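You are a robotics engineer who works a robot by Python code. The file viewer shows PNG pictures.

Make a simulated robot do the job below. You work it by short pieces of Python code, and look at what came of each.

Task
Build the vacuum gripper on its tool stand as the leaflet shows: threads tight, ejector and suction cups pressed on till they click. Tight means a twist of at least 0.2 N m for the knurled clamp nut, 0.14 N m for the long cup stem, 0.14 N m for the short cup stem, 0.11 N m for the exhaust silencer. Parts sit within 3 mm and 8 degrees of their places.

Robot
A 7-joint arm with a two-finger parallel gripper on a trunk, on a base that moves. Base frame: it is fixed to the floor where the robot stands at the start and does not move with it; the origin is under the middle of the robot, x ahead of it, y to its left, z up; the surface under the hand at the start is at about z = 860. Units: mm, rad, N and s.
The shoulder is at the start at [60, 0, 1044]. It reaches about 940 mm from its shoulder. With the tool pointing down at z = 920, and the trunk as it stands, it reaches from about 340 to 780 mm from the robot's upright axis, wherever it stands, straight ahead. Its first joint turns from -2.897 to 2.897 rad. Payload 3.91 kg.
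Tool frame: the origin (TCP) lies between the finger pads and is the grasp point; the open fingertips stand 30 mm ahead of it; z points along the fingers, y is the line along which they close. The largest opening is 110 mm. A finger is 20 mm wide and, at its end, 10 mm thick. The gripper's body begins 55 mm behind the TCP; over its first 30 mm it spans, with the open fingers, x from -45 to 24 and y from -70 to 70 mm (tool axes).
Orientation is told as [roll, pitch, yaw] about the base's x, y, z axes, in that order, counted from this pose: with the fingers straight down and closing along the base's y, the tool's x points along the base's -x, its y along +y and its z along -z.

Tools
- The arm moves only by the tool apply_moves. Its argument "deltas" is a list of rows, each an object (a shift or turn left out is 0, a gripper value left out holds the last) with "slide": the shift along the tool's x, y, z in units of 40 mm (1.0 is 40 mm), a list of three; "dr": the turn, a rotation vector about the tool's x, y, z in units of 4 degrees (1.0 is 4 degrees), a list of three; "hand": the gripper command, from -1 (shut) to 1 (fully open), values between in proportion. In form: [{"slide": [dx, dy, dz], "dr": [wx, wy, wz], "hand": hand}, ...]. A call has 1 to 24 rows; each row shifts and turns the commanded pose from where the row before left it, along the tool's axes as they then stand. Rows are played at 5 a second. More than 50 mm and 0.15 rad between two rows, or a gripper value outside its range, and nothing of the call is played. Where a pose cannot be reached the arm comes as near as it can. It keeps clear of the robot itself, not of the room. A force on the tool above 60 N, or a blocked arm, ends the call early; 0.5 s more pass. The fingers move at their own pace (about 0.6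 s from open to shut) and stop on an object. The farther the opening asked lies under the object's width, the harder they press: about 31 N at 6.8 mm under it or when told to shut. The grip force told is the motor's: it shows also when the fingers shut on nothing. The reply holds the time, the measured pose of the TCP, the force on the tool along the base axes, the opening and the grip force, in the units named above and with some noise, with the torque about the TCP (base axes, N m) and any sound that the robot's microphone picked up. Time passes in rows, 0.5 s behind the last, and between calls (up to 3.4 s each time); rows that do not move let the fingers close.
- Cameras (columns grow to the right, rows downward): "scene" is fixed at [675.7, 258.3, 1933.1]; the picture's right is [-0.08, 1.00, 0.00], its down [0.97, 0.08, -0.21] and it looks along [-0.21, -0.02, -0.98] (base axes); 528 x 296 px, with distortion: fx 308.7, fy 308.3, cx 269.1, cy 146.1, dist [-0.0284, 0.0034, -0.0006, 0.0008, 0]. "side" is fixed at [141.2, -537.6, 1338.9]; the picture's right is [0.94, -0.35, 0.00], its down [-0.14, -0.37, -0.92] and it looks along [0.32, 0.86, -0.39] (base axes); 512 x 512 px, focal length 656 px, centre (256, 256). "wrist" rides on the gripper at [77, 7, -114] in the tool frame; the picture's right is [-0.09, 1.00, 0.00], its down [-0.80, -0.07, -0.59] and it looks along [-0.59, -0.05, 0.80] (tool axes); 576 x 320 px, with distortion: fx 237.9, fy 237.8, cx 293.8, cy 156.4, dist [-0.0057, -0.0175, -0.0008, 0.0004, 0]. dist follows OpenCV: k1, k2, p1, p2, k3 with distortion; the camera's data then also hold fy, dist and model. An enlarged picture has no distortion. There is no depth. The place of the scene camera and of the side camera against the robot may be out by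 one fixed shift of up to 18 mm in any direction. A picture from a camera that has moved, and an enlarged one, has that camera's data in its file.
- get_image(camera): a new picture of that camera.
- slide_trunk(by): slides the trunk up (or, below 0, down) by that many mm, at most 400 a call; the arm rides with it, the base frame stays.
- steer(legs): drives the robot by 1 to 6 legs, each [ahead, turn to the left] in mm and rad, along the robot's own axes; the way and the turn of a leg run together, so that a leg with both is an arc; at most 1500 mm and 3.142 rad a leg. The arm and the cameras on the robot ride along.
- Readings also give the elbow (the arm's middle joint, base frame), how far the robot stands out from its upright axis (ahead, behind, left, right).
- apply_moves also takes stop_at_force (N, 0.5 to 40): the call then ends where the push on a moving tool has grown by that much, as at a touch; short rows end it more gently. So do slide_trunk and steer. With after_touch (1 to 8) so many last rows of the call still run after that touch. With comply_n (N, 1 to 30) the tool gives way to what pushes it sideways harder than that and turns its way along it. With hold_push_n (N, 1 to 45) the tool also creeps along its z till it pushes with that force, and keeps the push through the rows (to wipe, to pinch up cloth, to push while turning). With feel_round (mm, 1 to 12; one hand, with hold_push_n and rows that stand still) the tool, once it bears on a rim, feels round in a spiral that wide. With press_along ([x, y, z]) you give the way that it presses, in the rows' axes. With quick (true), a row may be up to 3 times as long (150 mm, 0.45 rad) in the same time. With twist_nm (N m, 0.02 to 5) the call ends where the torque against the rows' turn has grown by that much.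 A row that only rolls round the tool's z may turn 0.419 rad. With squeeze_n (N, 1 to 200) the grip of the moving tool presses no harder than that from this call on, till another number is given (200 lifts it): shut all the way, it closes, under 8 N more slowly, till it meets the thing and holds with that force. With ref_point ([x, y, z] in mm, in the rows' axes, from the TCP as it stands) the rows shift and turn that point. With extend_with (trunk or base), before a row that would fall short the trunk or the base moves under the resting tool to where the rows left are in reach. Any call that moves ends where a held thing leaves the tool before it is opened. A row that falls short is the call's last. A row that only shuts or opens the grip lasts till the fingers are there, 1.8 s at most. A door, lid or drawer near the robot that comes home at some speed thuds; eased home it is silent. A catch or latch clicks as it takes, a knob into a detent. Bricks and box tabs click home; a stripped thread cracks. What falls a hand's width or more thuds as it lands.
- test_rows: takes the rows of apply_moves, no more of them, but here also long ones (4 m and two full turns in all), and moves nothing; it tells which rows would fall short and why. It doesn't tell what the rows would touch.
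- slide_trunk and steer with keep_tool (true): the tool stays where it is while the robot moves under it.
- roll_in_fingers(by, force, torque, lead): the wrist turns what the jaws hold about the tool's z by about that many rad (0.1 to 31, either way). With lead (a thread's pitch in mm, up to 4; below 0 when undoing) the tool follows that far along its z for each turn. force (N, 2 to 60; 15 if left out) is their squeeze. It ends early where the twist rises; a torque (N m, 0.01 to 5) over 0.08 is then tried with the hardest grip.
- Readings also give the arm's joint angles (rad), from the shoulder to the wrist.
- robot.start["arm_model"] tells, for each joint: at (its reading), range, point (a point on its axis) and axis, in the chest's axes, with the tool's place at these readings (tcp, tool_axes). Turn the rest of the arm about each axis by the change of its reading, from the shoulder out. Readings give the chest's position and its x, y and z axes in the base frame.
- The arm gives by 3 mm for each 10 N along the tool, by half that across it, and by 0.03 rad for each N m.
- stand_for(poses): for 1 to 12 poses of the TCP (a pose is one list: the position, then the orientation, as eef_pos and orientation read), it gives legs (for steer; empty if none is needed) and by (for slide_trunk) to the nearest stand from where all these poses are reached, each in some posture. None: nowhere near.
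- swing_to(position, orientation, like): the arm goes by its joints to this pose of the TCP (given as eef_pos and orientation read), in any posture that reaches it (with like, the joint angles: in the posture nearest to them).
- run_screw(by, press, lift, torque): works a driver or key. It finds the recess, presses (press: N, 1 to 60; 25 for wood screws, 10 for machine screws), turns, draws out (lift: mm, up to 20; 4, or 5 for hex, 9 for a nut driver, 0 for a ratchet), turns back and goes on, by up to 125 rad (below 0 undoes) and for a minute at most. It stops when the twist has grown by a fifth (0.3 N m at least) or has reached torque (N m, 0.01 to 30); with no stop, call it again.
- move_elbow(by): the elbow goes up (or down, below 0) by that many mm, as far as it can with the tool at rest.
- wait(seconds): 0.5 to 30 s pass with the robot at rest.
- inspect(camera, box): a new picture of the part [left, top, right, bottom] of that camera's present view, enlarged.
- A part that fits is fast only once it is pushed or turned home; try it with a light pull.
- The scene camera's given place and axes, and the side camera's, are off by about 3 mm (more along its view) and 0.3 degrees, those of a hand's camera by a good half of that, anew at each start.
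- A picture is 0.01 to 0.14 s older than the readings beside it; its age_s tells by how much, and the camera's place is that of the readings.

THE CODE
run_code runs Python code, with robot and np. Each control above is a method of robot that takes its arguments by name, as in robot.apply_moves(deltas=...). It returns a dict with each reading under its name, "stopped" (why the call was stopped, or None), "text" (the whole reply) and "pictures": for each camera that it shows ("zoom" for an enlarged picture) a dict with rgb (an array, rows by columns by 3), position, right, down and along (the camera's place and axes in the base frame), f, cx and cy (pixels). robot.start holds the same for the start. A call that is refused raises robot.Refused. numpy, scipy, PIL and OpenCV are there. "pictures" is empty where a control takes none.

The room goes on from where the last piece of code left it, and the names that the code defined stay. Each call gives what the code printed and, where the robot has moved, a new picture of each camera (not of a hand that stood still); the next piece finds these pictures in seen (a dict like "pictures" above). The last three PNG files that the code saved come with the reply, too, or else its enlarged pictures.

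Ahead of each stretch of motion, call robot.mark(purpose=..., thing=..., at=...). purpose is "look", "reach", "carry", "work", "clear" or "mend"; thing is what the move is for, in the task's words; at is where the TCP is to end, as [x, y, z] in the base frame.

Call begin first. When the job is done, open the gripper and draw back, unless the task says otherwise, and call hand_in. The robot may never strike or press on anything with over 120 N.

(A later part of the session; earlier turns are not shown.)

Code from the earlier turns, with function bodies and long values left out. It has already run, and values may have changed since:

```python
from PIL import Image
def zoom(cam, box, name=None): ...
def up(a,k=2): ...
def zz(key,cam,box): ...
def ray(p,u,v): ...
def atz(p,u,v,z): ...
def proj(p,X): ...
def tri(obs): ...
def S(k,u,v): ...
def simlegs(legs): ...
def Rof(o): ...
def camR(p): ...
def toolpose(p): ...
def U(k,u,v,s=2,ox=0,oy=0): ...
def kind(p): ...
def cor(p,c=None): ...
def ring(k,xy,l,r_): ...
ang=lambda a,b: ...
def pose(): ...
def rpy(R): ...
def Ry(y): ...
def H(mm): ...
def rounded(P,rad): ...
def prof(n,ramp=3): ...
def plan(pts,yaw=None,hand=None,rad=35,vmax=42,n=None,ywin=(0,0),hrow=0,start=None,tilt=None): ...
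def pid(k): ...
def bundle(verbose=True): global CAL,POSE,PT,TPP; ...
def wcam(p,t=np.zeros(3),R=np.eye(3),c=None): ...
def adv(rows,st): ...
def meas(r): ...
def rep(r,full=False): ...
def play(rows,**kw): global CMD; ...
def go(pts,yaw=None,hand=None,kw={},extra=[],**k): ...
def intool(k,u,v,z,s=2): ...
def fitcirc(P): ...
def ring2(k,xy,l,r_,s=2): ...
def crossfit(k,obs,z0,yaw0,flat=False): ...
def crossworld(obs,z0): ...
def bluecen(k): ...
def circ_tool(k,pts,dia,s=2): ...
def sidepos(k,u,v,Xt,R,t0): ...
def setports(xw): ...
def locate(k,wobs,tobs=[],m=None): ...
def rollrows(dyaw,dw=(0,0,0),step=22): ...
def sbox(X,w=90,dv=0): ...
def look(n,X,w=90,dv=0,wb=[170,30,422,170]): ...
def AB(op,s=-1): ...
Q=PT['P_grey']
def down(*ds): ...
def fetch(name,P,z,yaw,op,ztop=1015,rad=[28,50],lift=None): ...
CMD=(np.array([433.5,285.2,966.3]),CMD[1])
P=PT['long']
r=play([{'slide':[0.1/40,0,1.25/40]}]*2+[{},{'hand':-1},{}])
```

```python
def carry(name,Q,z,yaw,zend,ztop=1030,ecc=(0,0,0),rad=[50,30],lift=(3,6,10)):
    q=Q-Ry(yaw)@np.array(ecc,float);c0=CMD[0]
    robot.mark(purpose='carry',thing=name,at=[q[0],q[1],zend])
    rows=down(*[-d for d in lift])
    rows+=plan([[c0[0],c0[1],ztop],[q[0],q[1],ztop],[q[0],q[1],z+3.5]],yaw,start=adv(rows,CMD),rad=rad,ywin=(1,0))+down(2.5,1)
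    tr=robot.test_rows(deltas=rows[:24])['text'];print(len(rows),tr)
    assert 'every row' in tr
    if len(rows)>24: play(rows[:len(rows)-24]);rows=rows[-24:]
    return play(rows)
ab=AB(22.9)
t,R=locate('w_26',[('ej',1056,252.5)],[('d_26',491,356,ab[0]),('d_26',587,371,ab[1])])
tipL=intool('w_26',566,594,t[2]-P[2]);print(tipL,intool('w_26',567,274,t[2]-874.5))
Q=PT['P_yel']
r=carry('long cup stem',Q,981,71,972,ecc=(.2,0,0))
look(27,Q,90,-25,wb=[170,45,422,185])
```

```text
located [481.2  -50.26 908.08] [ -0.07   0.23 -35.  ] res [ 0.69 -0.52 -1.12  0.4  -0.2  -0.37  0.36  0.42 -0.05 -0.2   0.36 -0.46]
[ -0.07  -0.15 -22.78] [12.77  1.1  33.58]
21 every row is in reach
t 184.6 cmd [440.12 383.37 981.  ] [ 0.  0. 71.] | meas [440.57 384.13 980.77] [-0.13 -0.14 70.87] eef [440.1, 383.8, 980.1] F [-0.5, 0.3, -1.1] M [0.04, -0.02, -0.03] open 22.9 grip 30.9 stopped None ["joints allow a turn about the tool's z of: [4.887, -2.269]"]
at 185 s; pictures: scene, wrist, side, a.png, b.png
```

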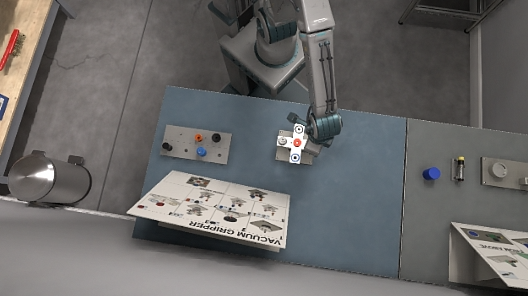

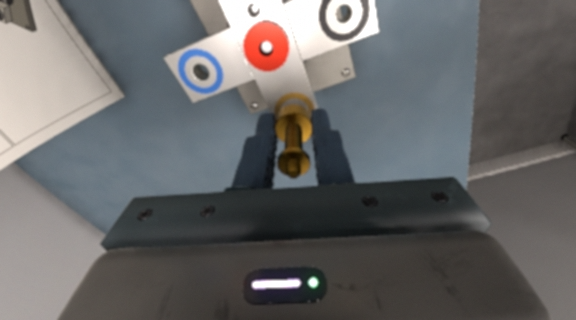

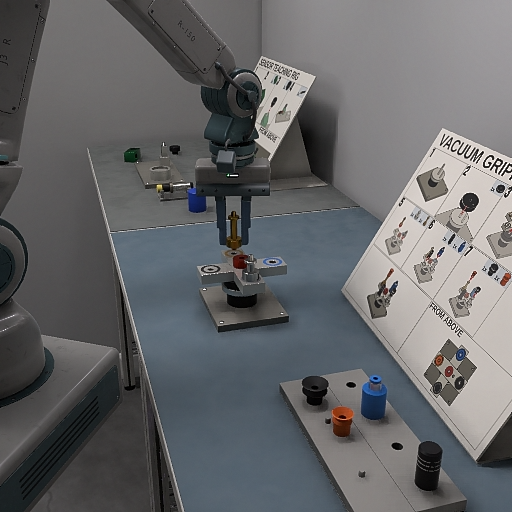

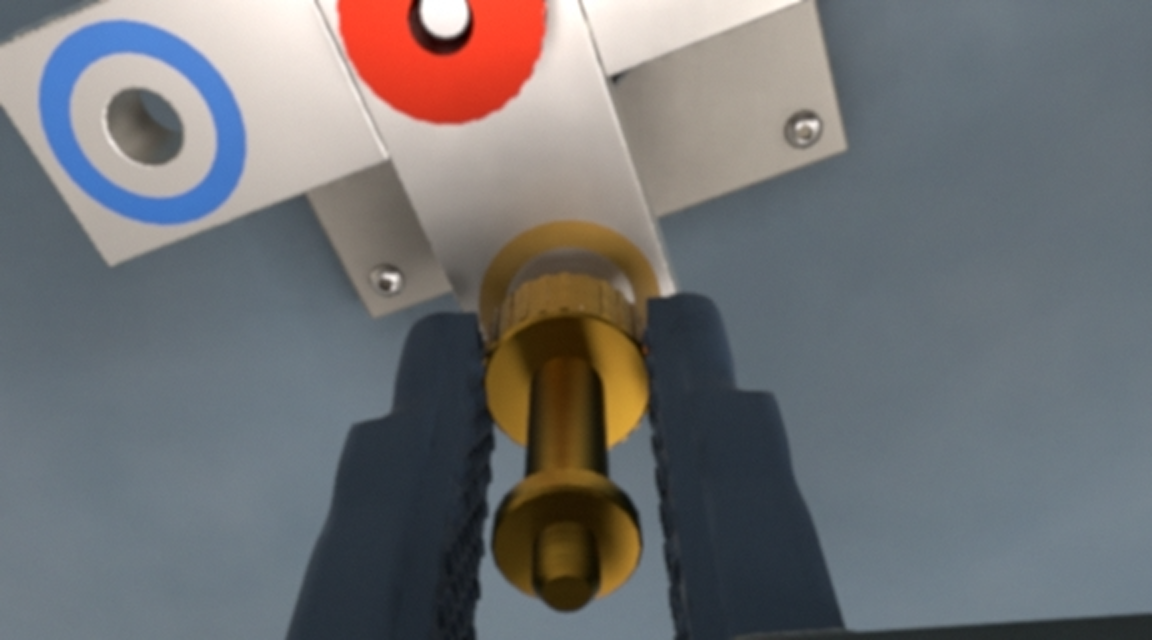

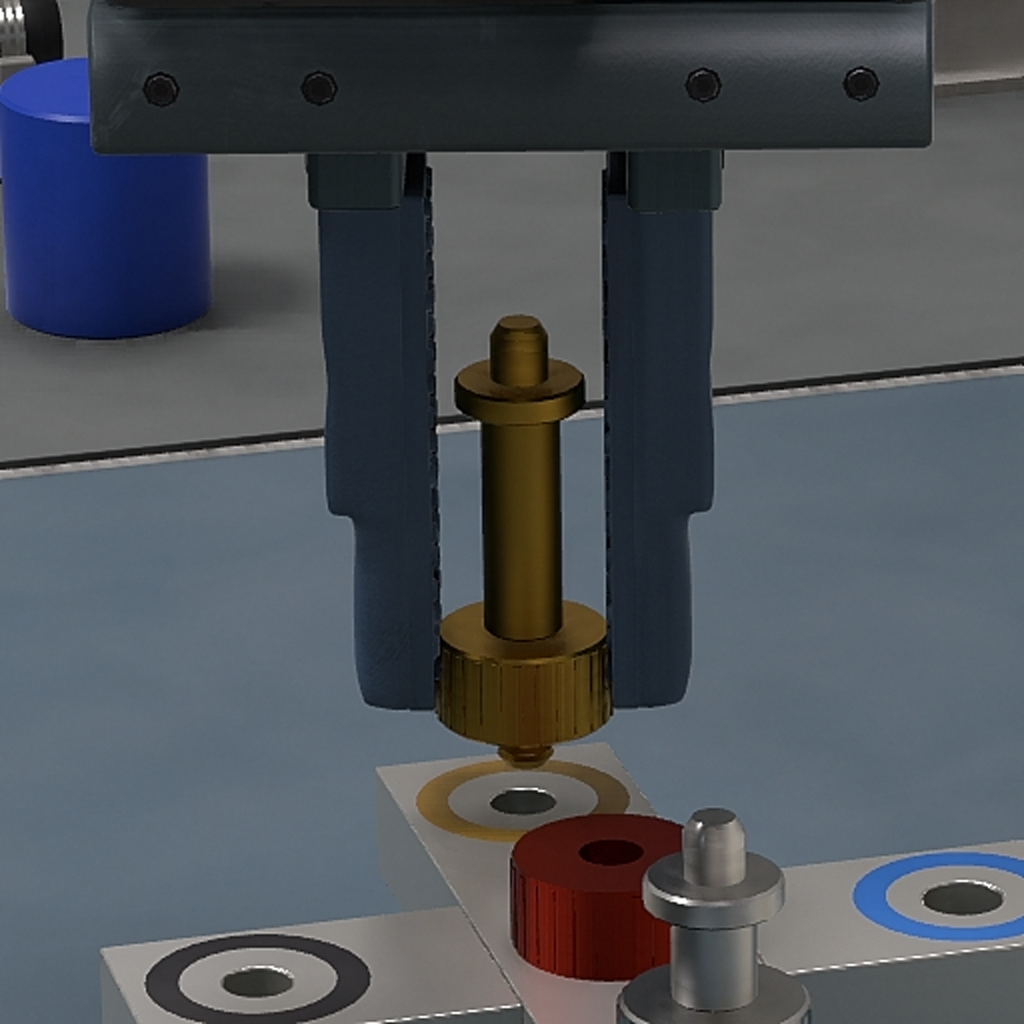

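```python
t,R=locate('w_27',[('P_blue',145,126),('scr_fl',386,283),('scr_nl',805,132),('pl_fl',374,318),('pl_nl',848,149)],[('d_27',518.5,322,tipL)])
sp=t+R@np.array([.25,0,42]);d=Q-sp;print(sp,d)
if np.linalg.norm(d[:2])<1.6:
    q=CMD[0]+np.r_[d[:2]*.5,0]
    r=go([q-[0,0,3],q-[0,0,13]],71,vmax=2.4,rad=1,kw=dict(stop_at_force=4))
    look(28,Q,90,-25,wb=[170,45,422,185])
```

```text
located [440.73 383.62 980.44] [-0.2  -0.08 70.91] res [ 0.2  -0.63 -0.41 -0.94 -0.55  0.42  0.59  0.95 -0.3  -0.65 -0.19 -0.89 -0.66 -0.01 -0.46 -0.3   0.36  0.24]
[440.81 383.4  938.44] [-0.75 -0.22 -5.99]
rows 9
t 186.5 cmd [440.7  383.49 972.22] [-0.11 -0.06 70.86] | meas [440.7  383.49 972.22] [-0.11 -0.06 70.86] eef [441.6, 383.4, 971.7] F [-1.0, -0.5, 0.5] M [-0.03, 0.02, -0.02] open 22.9 grip 31.4 stopped stopped in row 7: the force on the tool changed by as much as was asked; the commanded pose now lies on the row's line, as far along as the tool got ["joints allow a turn about the tool's z of: [4.887, -2.269]", "stopped in row 7: the force on the tool changed by as much as was asked; the commanded pose now lies on the row's line, as far along as the tool got"]
at 187 s; pictures: scene, wrist, side, a.png, b.png
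```

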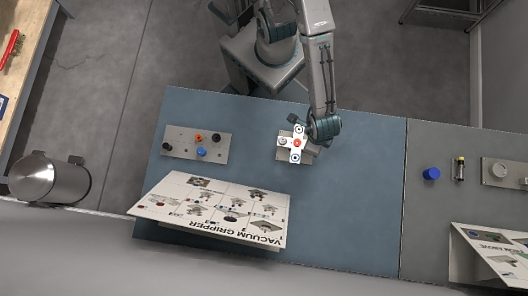

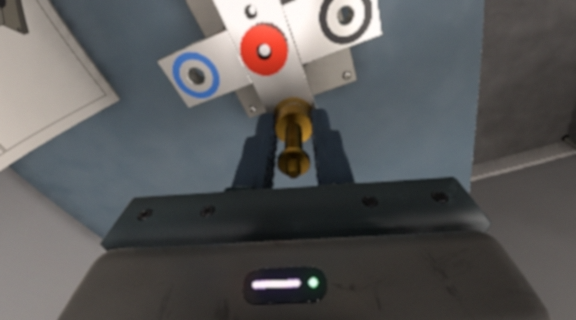

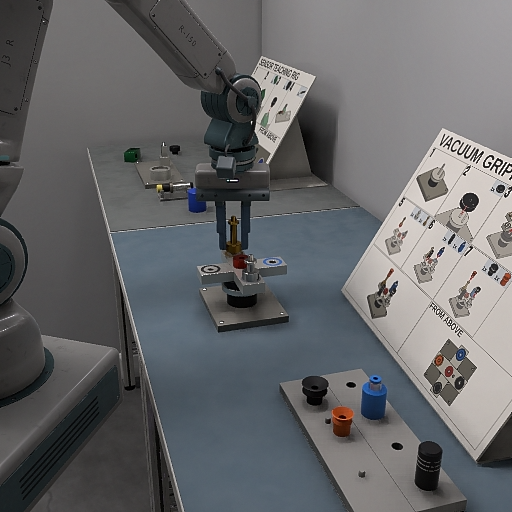

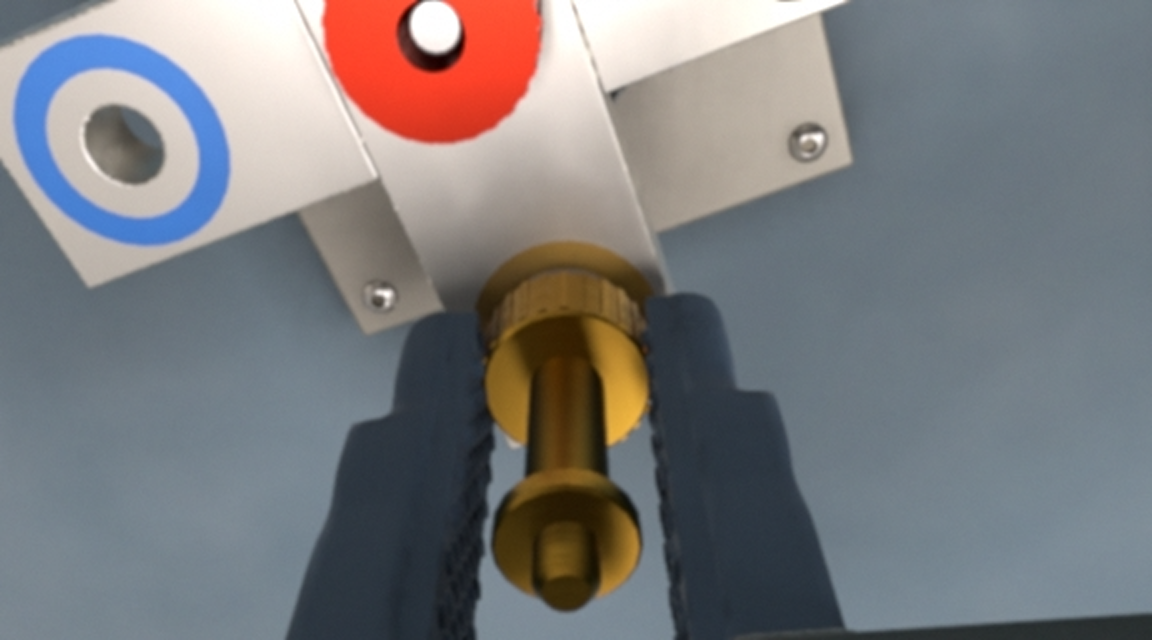

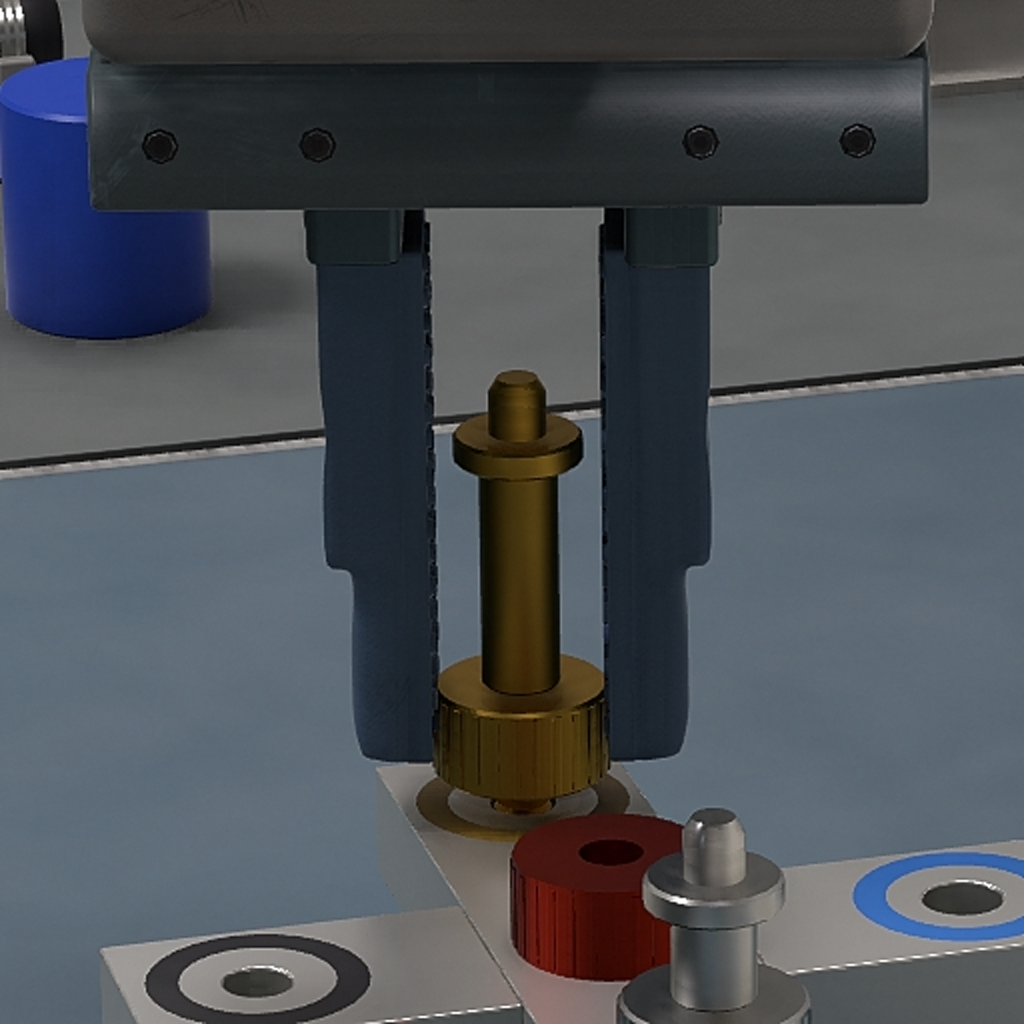

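```python
robot.mark(purpose='work',thing='long cup stem',at=[Q[0],Q[1],967])
r=play([{}]*2+[{'dr':[0,0,15/4]}]*12+[{},{}],hold_push_n=5,twist_nm=0.12)
look(29,Q,90,-25,wb=[170,45,422,185])
```

```text
t 190.0 cmd [439.26 383.08 971.75] [  -0.19   -0.16 -109.18] | meas [439.26 383.08 971.75] [  -0.19   -0.16 -109.18] eef [439.2, 382.0, 971.7] F [-2.1, -2.3, 7.0] M [-0.09, 0.02, 0.01] open 22.9 grip 31.2 stopped None ['mean force: [-2.65, -3.58, 3.77]', "joints allow a turn about the tool's z of: [1.745, -5.411]"]
at 190 s; pictures: scene, wrist, side, a.png, b.png
```

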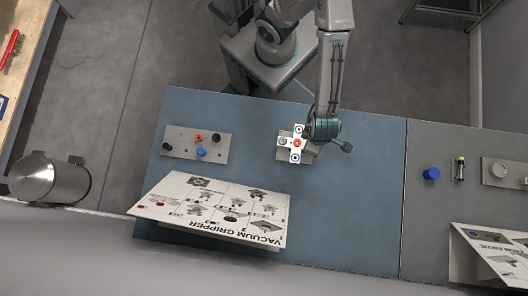

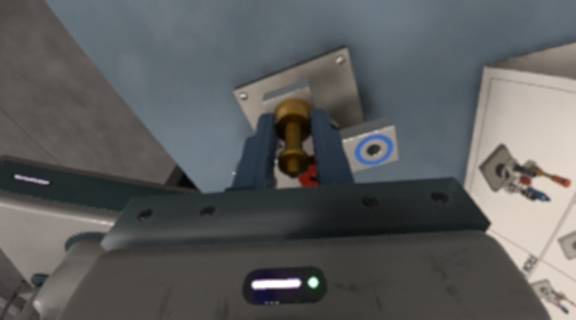

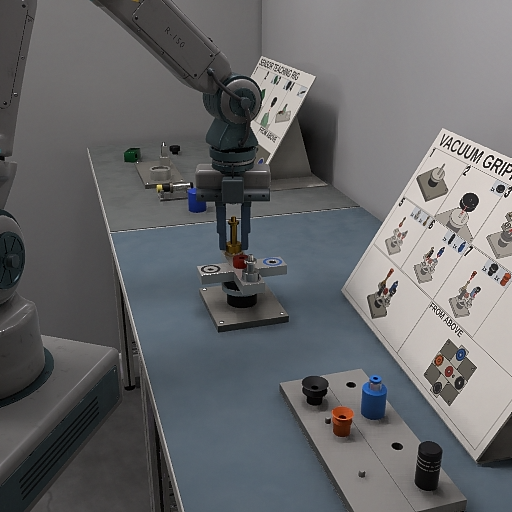

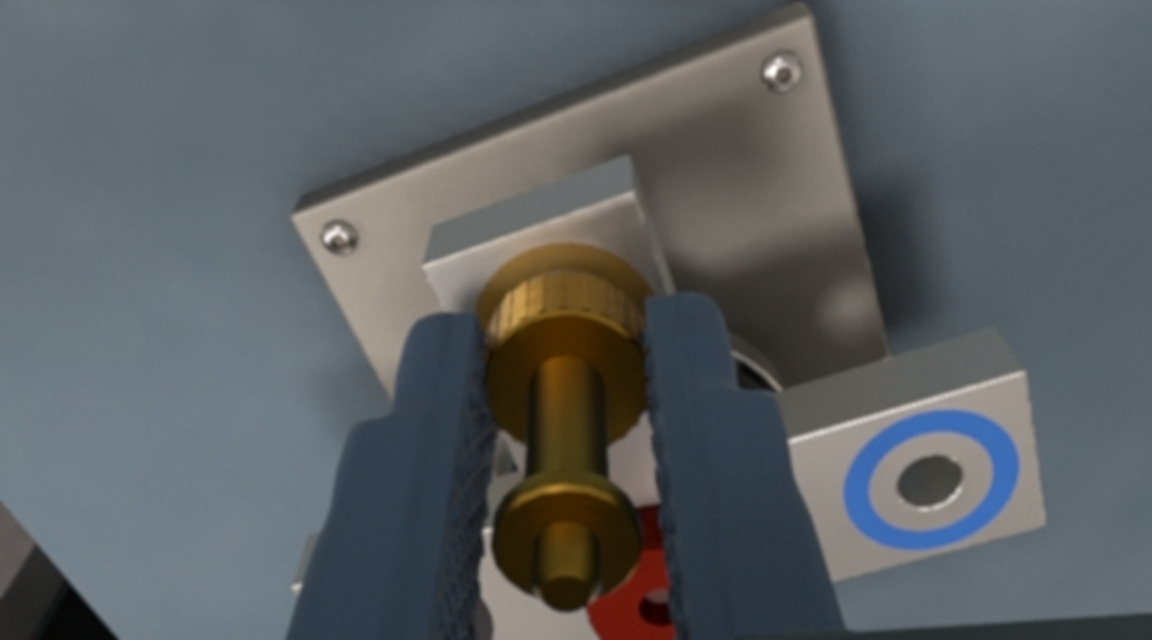

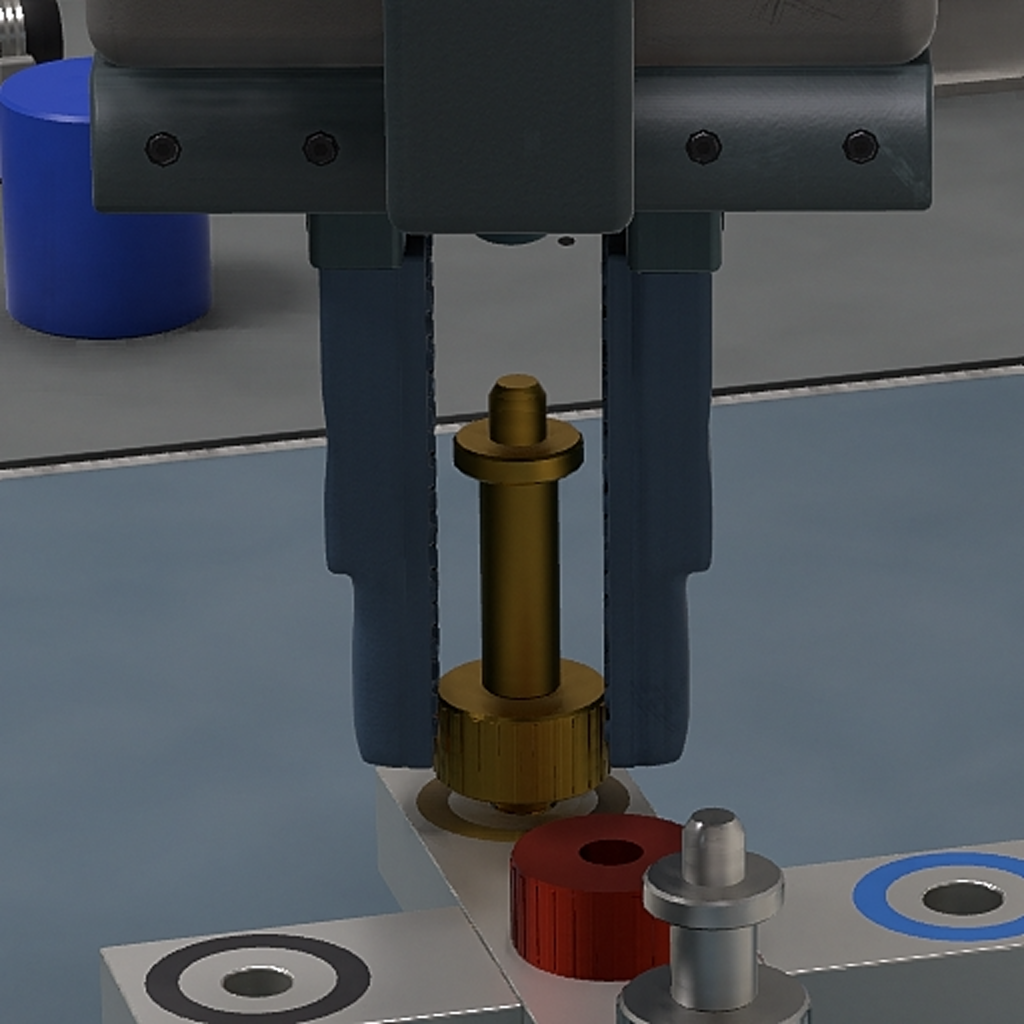

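```python
CMD=(np.r_[Q[:2]+[.5,.7],970.3],Ry(-109))
r=play([{'hand':H(34)}]+rollrows(130,[-.5,-.7,1.4]))
look(30,Q,90,-25,wb=[170,45,422,185])
```

```text
t 192.1 cmd [440.05 383.18 971.7 ] [ 0.  0. 21.] | meas [439.73 383.31 971.53] [-0.14 -0.04 21.15] eef [440.1, 383.4, 970.6] F [1.0, 0.7, 0.1] M [-0.02, -0.01, 0.02] open 34.0 grip 0.0 stopped None ["joints allow a turn about the tool's z of: [4.014, -3.142]"]
at 192 s; pictures: scene, wrist, side, a.png, b.png
```

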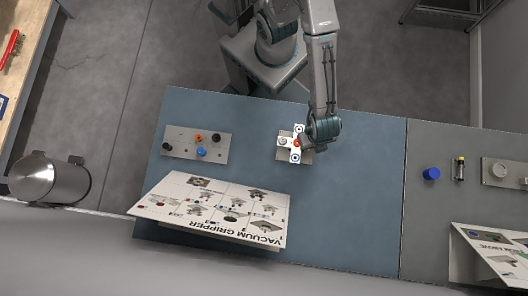

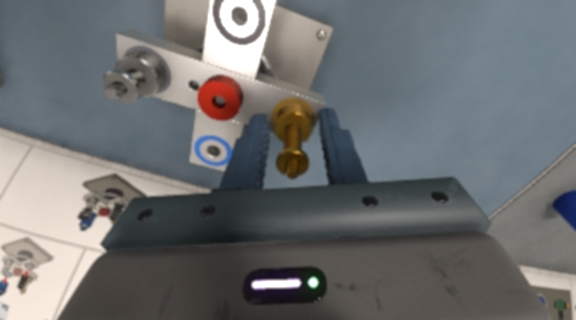

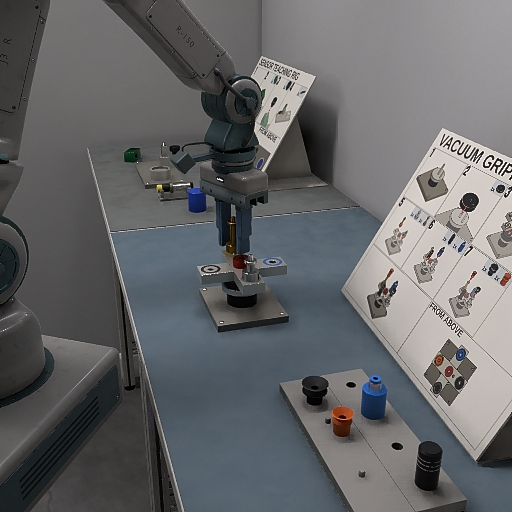

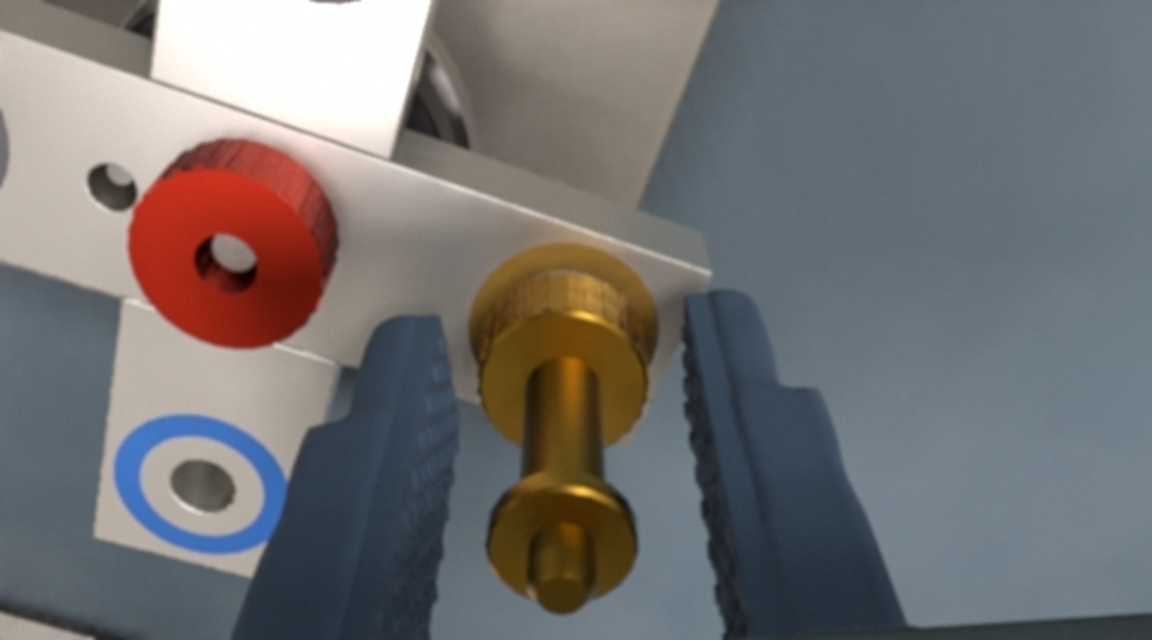

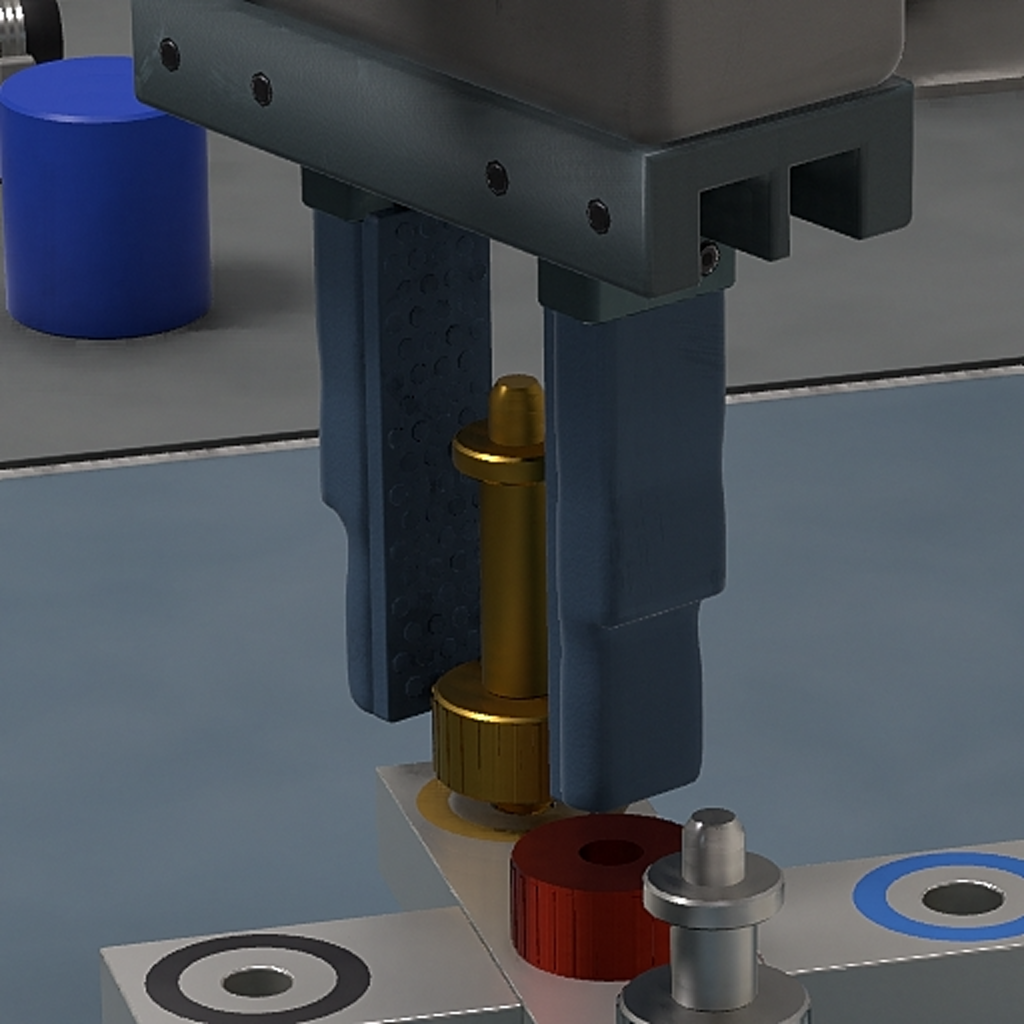

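```python
r=robot.roll_in_fingers(by=30,force=20,torque=0.2,lead=1.25);print(r['text'])
CMD=meas(r);print(CMD[0],rpy(CMD[1]))
look(31,Q,90,-25,wb=[170,45,422,185])
```

```text
t: 241.1
eef_pos: [439.9, 383.5, 967.0]
orientation: [-0.004, -0.005, -1.479]
wrist_force: [-0.2, 0.3, -0.2]
mean force: [-0.02, 0.05, -0.01]
moment: [0.0, 0.0, -0.02]
opening: 36.4
gripper_force: 0.1
joint angles: [-0.112, 0.351, -0.752, 2.117, 0.332, 0.794, 1.536]
elbow: [164.4, 355.1, 1391.0]
trunk travel left (down, up): [-490.0, 120.0]
robot x, y, heading: [28.0, 189.2, 0.907]
stands out: [496.0, 253.0, 258.0, 266.0]
chest position: [26.2, 189.1, 1046.1]
chest axes: [[0.6165, 0.7874, 0.0], [-0.7874, 0.6165, 0.0], [0.0, 0.0, 1.0]]
fingers rolled: 21.642
strokes: 9
stopped: the twist at the wrist rose to the torque asked for
[439.89 383.18 967.67] [ -0.23  -0.22 -84.69]
at 241 s; pictures: scene, wrist, side, a.png, b.png
```

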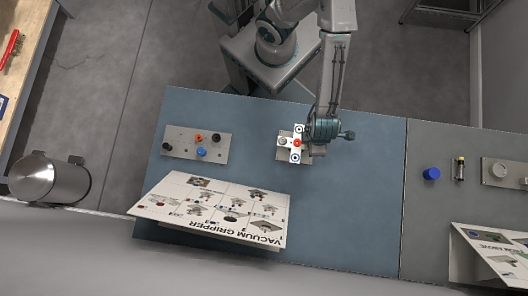

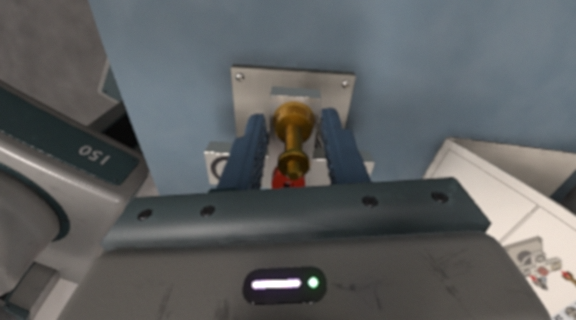

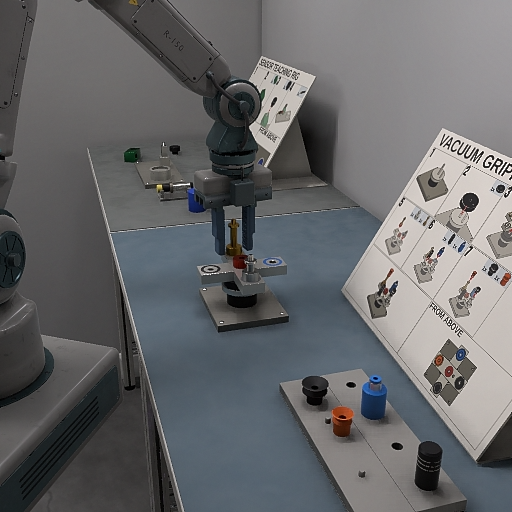

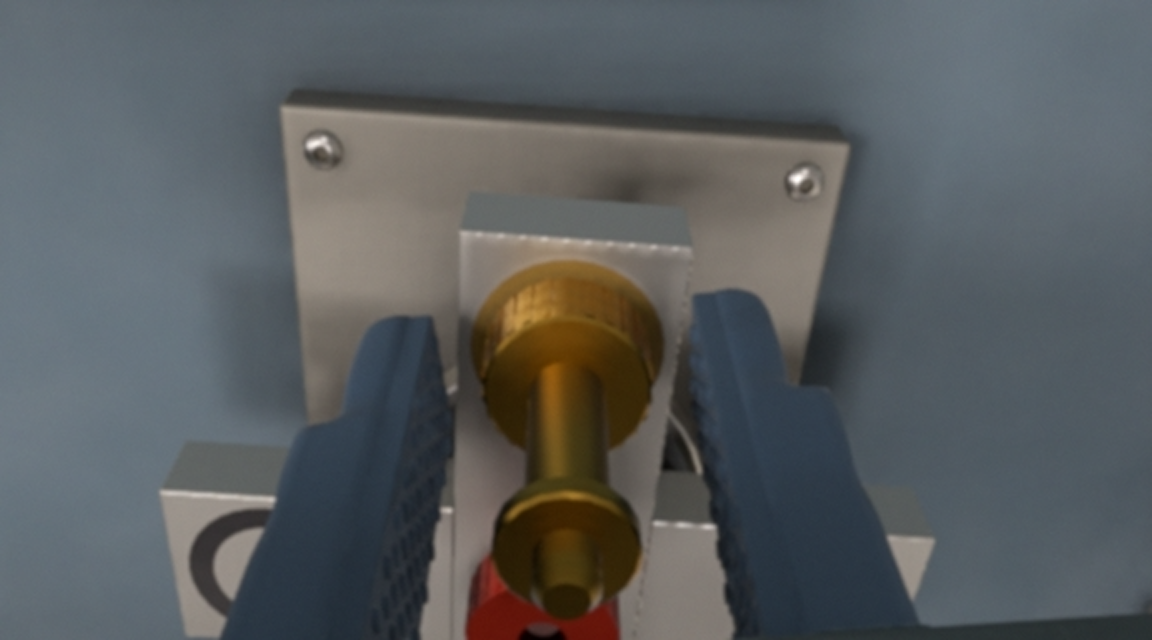

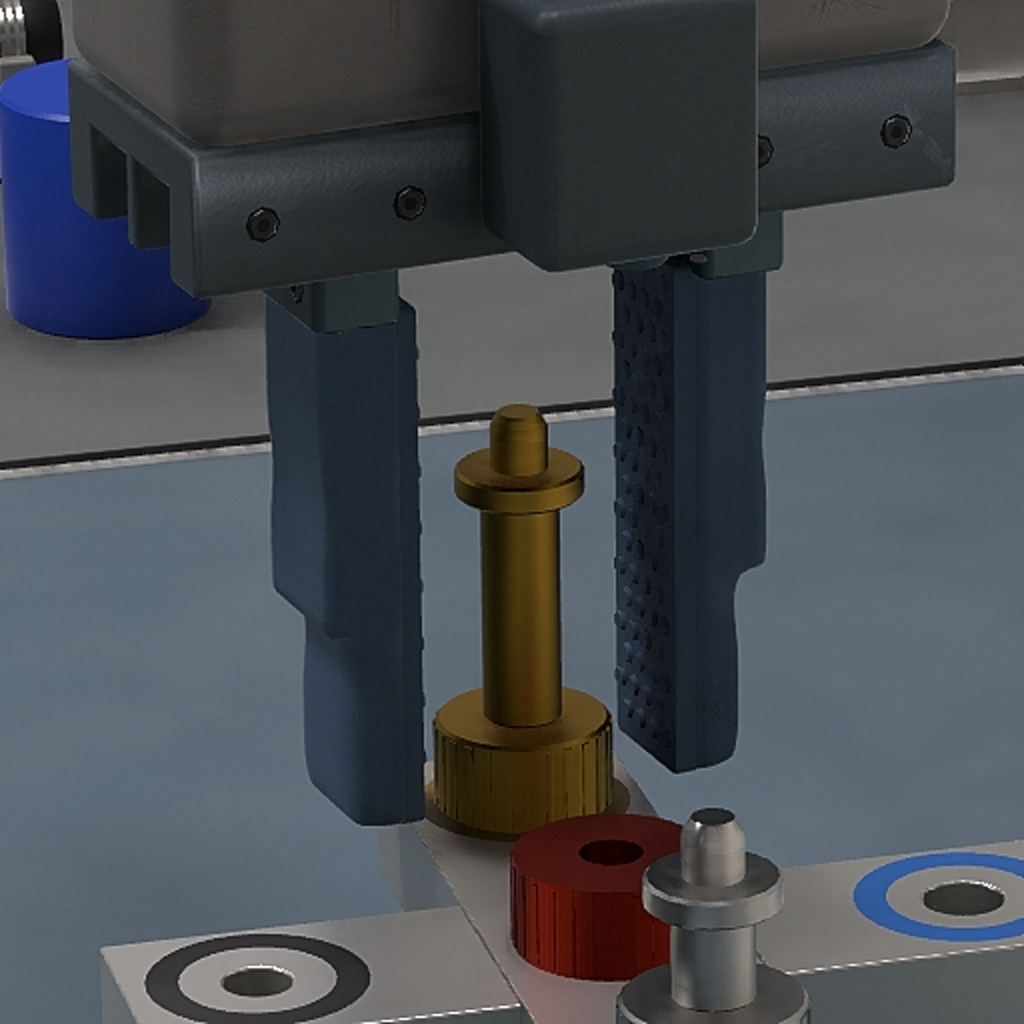

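```python
CMD=(np.r_[Q[:2],967.4],CMD[1])
P=PT['sil']
r=fetch('exhaust silencer',P,921,-38,42,ztop=1048,rad=[25,60])
look(32,[P[0],P[1],925],125,wb=[170,30,440,180])
```

```text
21 every row is in reach
t 245.4 cmd [ 477.81 -109.3   921.  ] [  0.   0. -38.] | meas [ 480.73 -110.9   919.49] [ -0.12   0.2  -37.64] eef [480.6, -111.1, 919.0] F [0.8, -0.1, -0.3] M [-0.03, 0.0, 0.0] open 42.4 grip 0.0 stopped None ["joints allow a turn about the tool's z of: [3.84, -3.665]"]
at 245 s; pictures: scene, wrist, side, a.png, b.png
```

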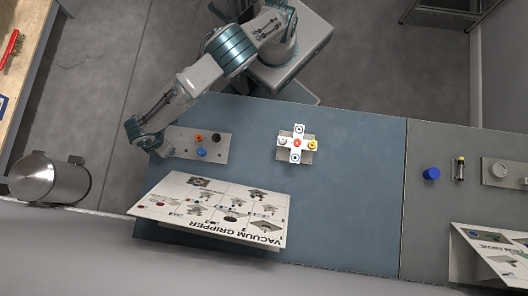

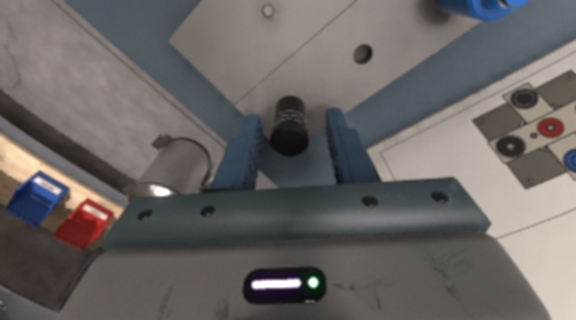

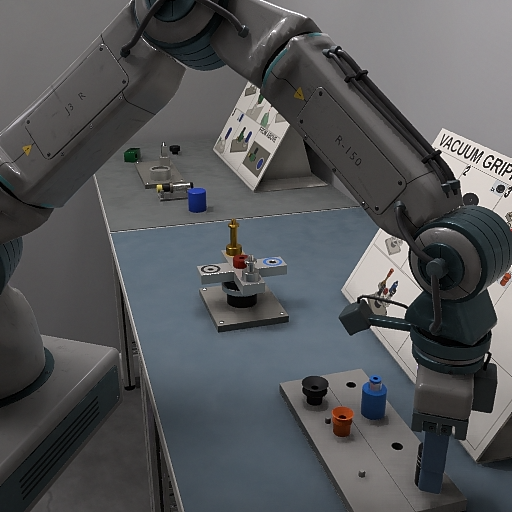

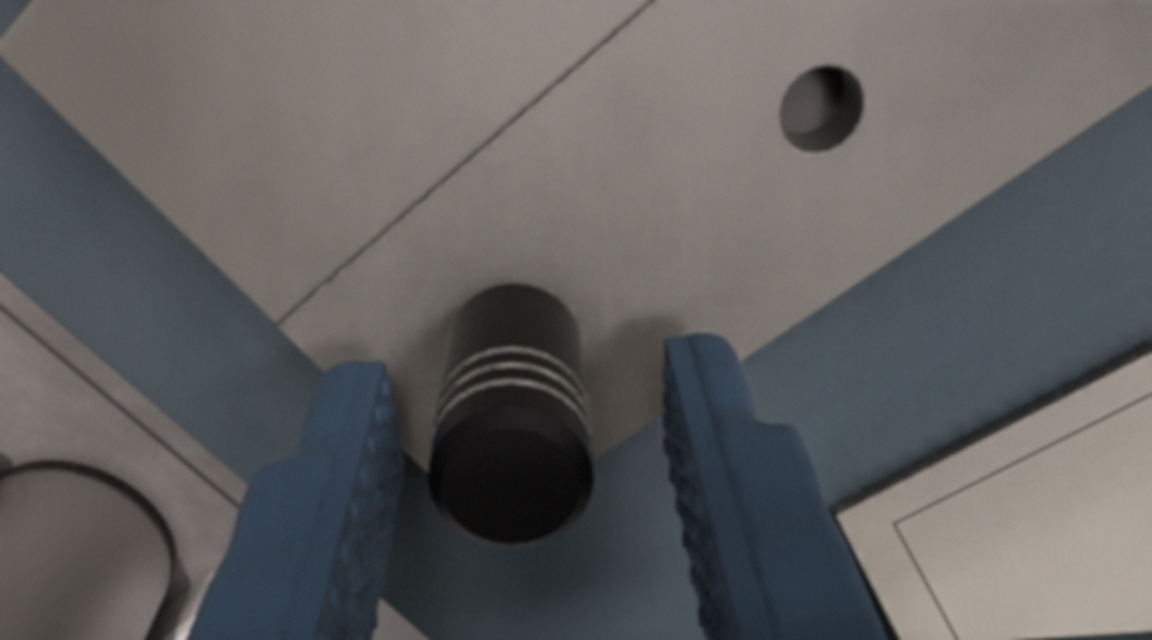

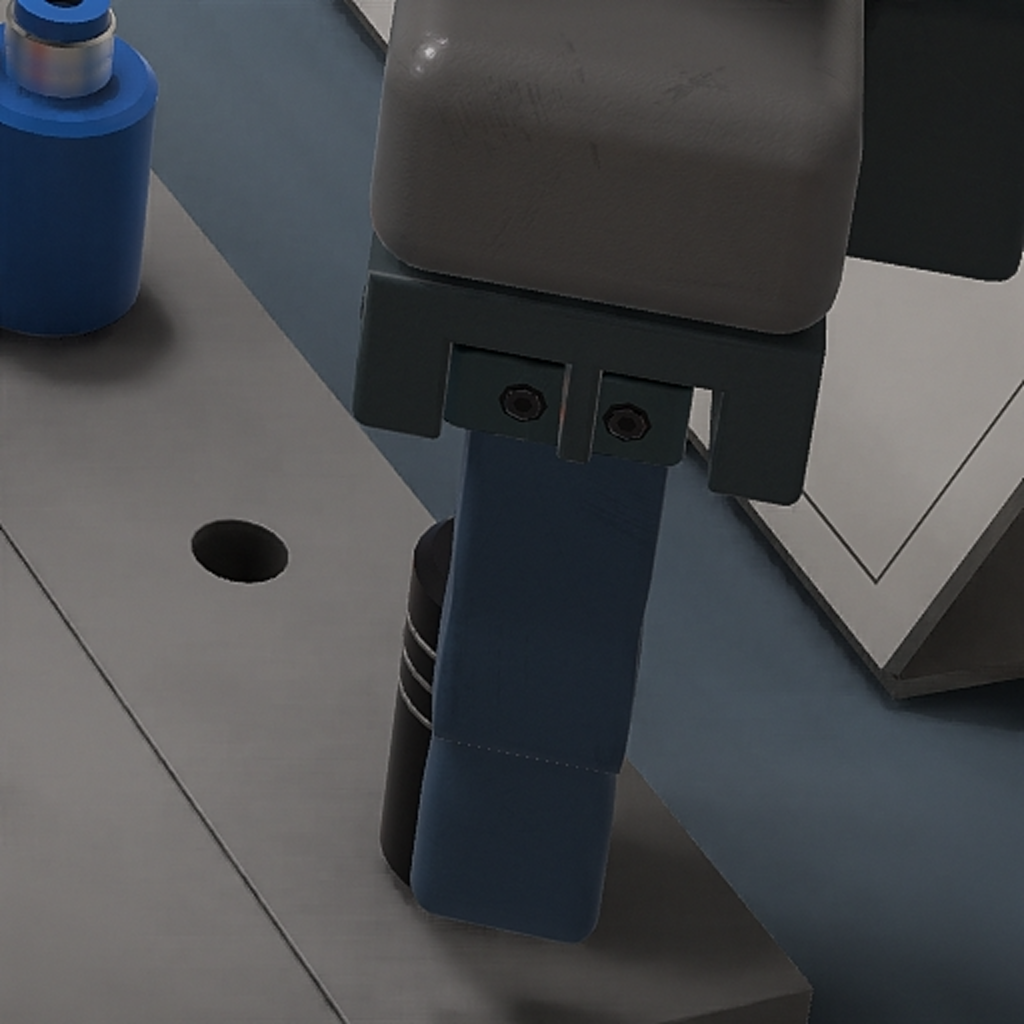

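```python
ab=AB(42.4);t=sidepos('d_32',575,412.5,np.mean(ab,0),CMD[1],np.array([481.3,-110.2,919.5]));print(t)
print(fitcirc([intool('w_32',u,v,t[2]-916.5) for u,v in[(429,480),(593,480),(511,545),(511,402)]]))
r=play([{'slide':[1.2/40,-1.15/40,1/40]}]*2+[{}])
look(33,[P[0],P[1],925],125,wb=[170,30,440,180])
```

```text
[ 481.85 -110.65  919.33]
(array([ 3.7 , -2.17]), np.float64(23.14913312328826))
t 246.3 cmd [ 474.5  -109.64  919.  ] [  0.   0. -38.] | meas [ 477.23 -109.58  918.44] [ -0.     0.24 -37.55] eef [476.7, -109.9, 918.4] F [0.7, 0.5, 1.4] M [-0.02, 0.01, 0.03] open 42.4 grip 0.1 stopped None ["joints allow a turn about the tool's z of: [3.84, -3.665]"]
at 246 s; pictures: scene, wrist, side, a.png, b.png
```

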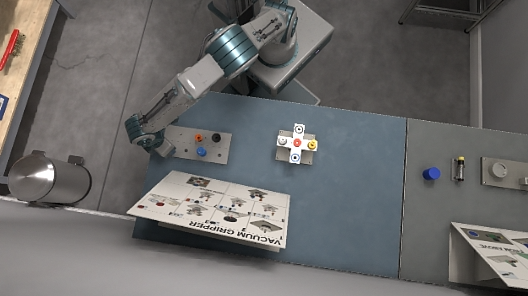

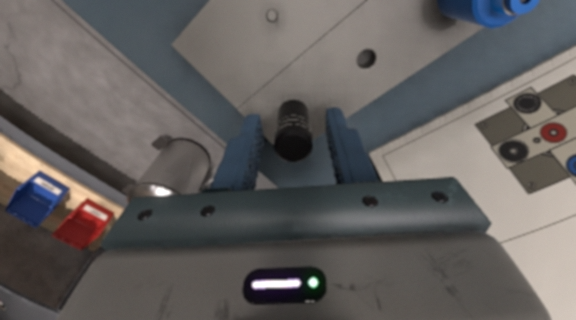

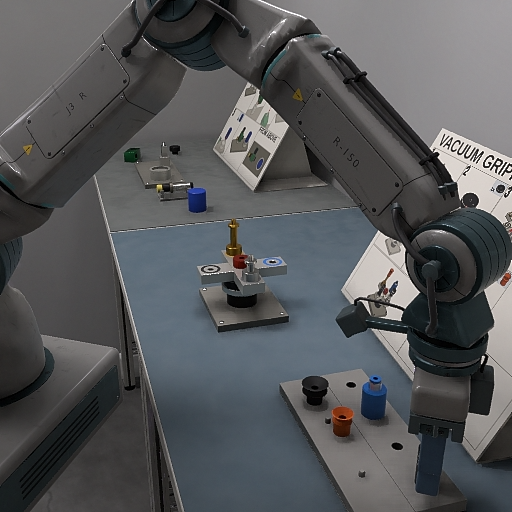

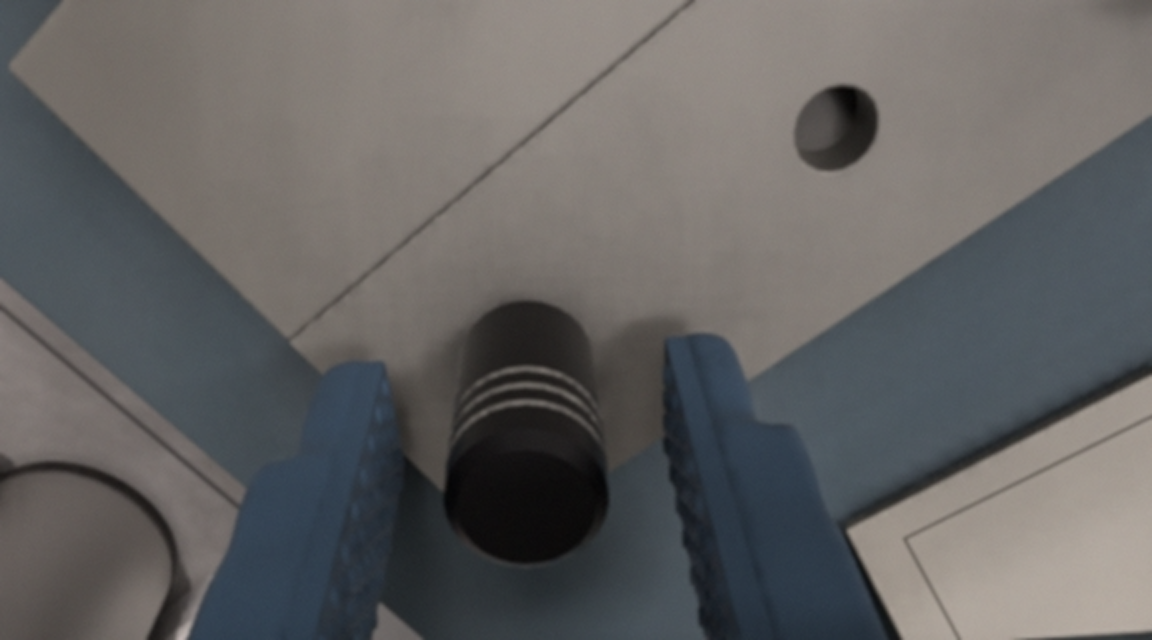

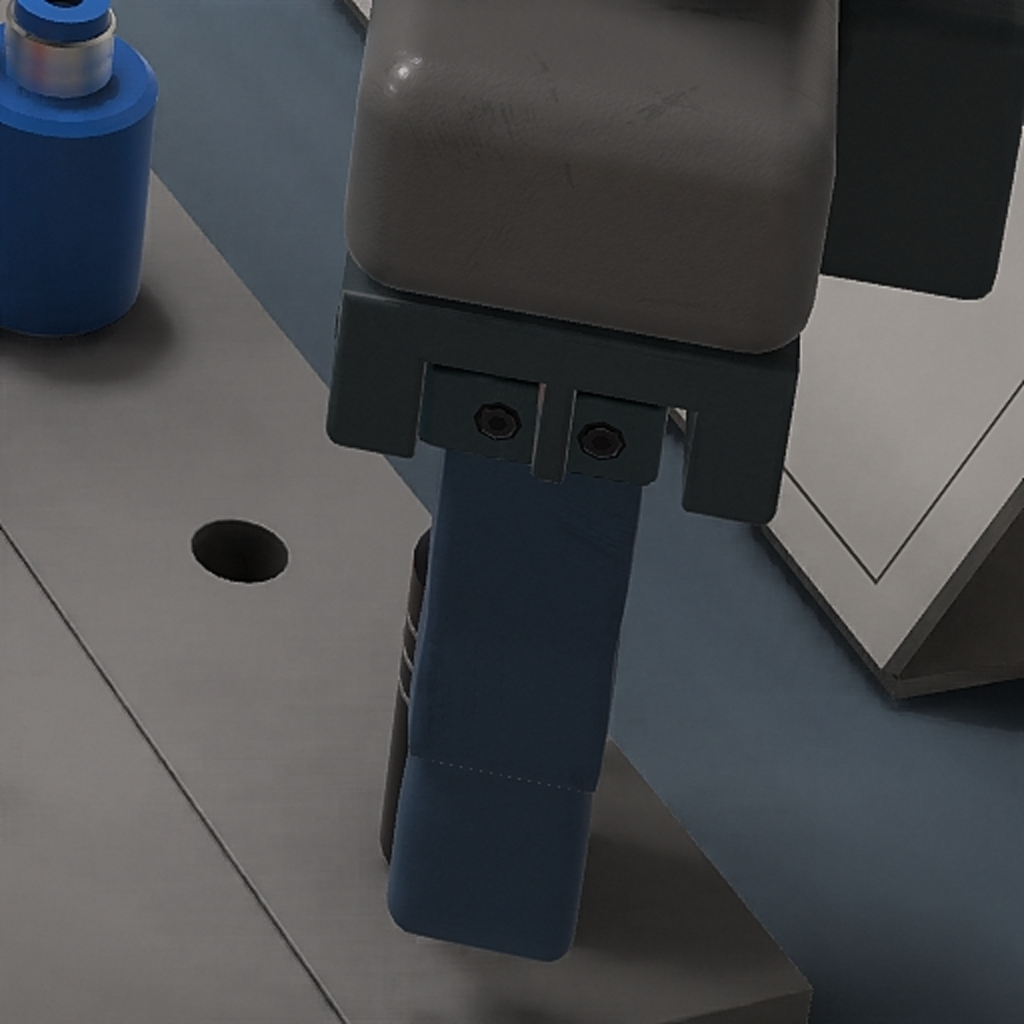

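```python
r=play([{'slide':[.8/40,-.2/40,0]},{'hand':-1},{}])
zz('w_34','wrist',[170,30,440,180]);a=zz('d_34','side',sbox([P[0],P[1],925],125));Image.fromarray(a).save('c.png')
if 19<r['opening']<24:
    Q=PT['P_blk']
    r=carry('exhaust silencer',Q,992.5,71,982,ztop=1040)
    look(35,Q,90,-25)
```

```text
t 247.2 cmd [ 473.75 -109.3   919.  ] [  0.   0. -38.] | meas [ 476.56 -109.11  917.67] [ -0.01   0.23 -37.58] eef [476.1, -109.0, 917.6] F [0.7, 0.5, -0.5] M [0.02, 0.01, 0.0] open 21.6 grip 31.1 stopped None ['mean force: [0.02, 0.26, 0.22]', "joints allow a turn about the tool's z of: [3.84, -3.665]"]
22 every row is in reach
t 251.9 cmd [388.01 337.42 992.5 ] [ 0.  0. 71.] | meas [387.86 336.39 990.81] [ 0.04  0.08 71.25] eef [387.5, 335.5, 990.8] F [-0.4, 0.4, 0.0] M [0.03, 0.03, 0.01] open 21.6 grip 30.9 stopped None ["joints allow a turn about the tool's z of: [4.014, -2.094]"]
at 252 s; pictures: scene, wrist, side, c.png, a.png, b.png
```

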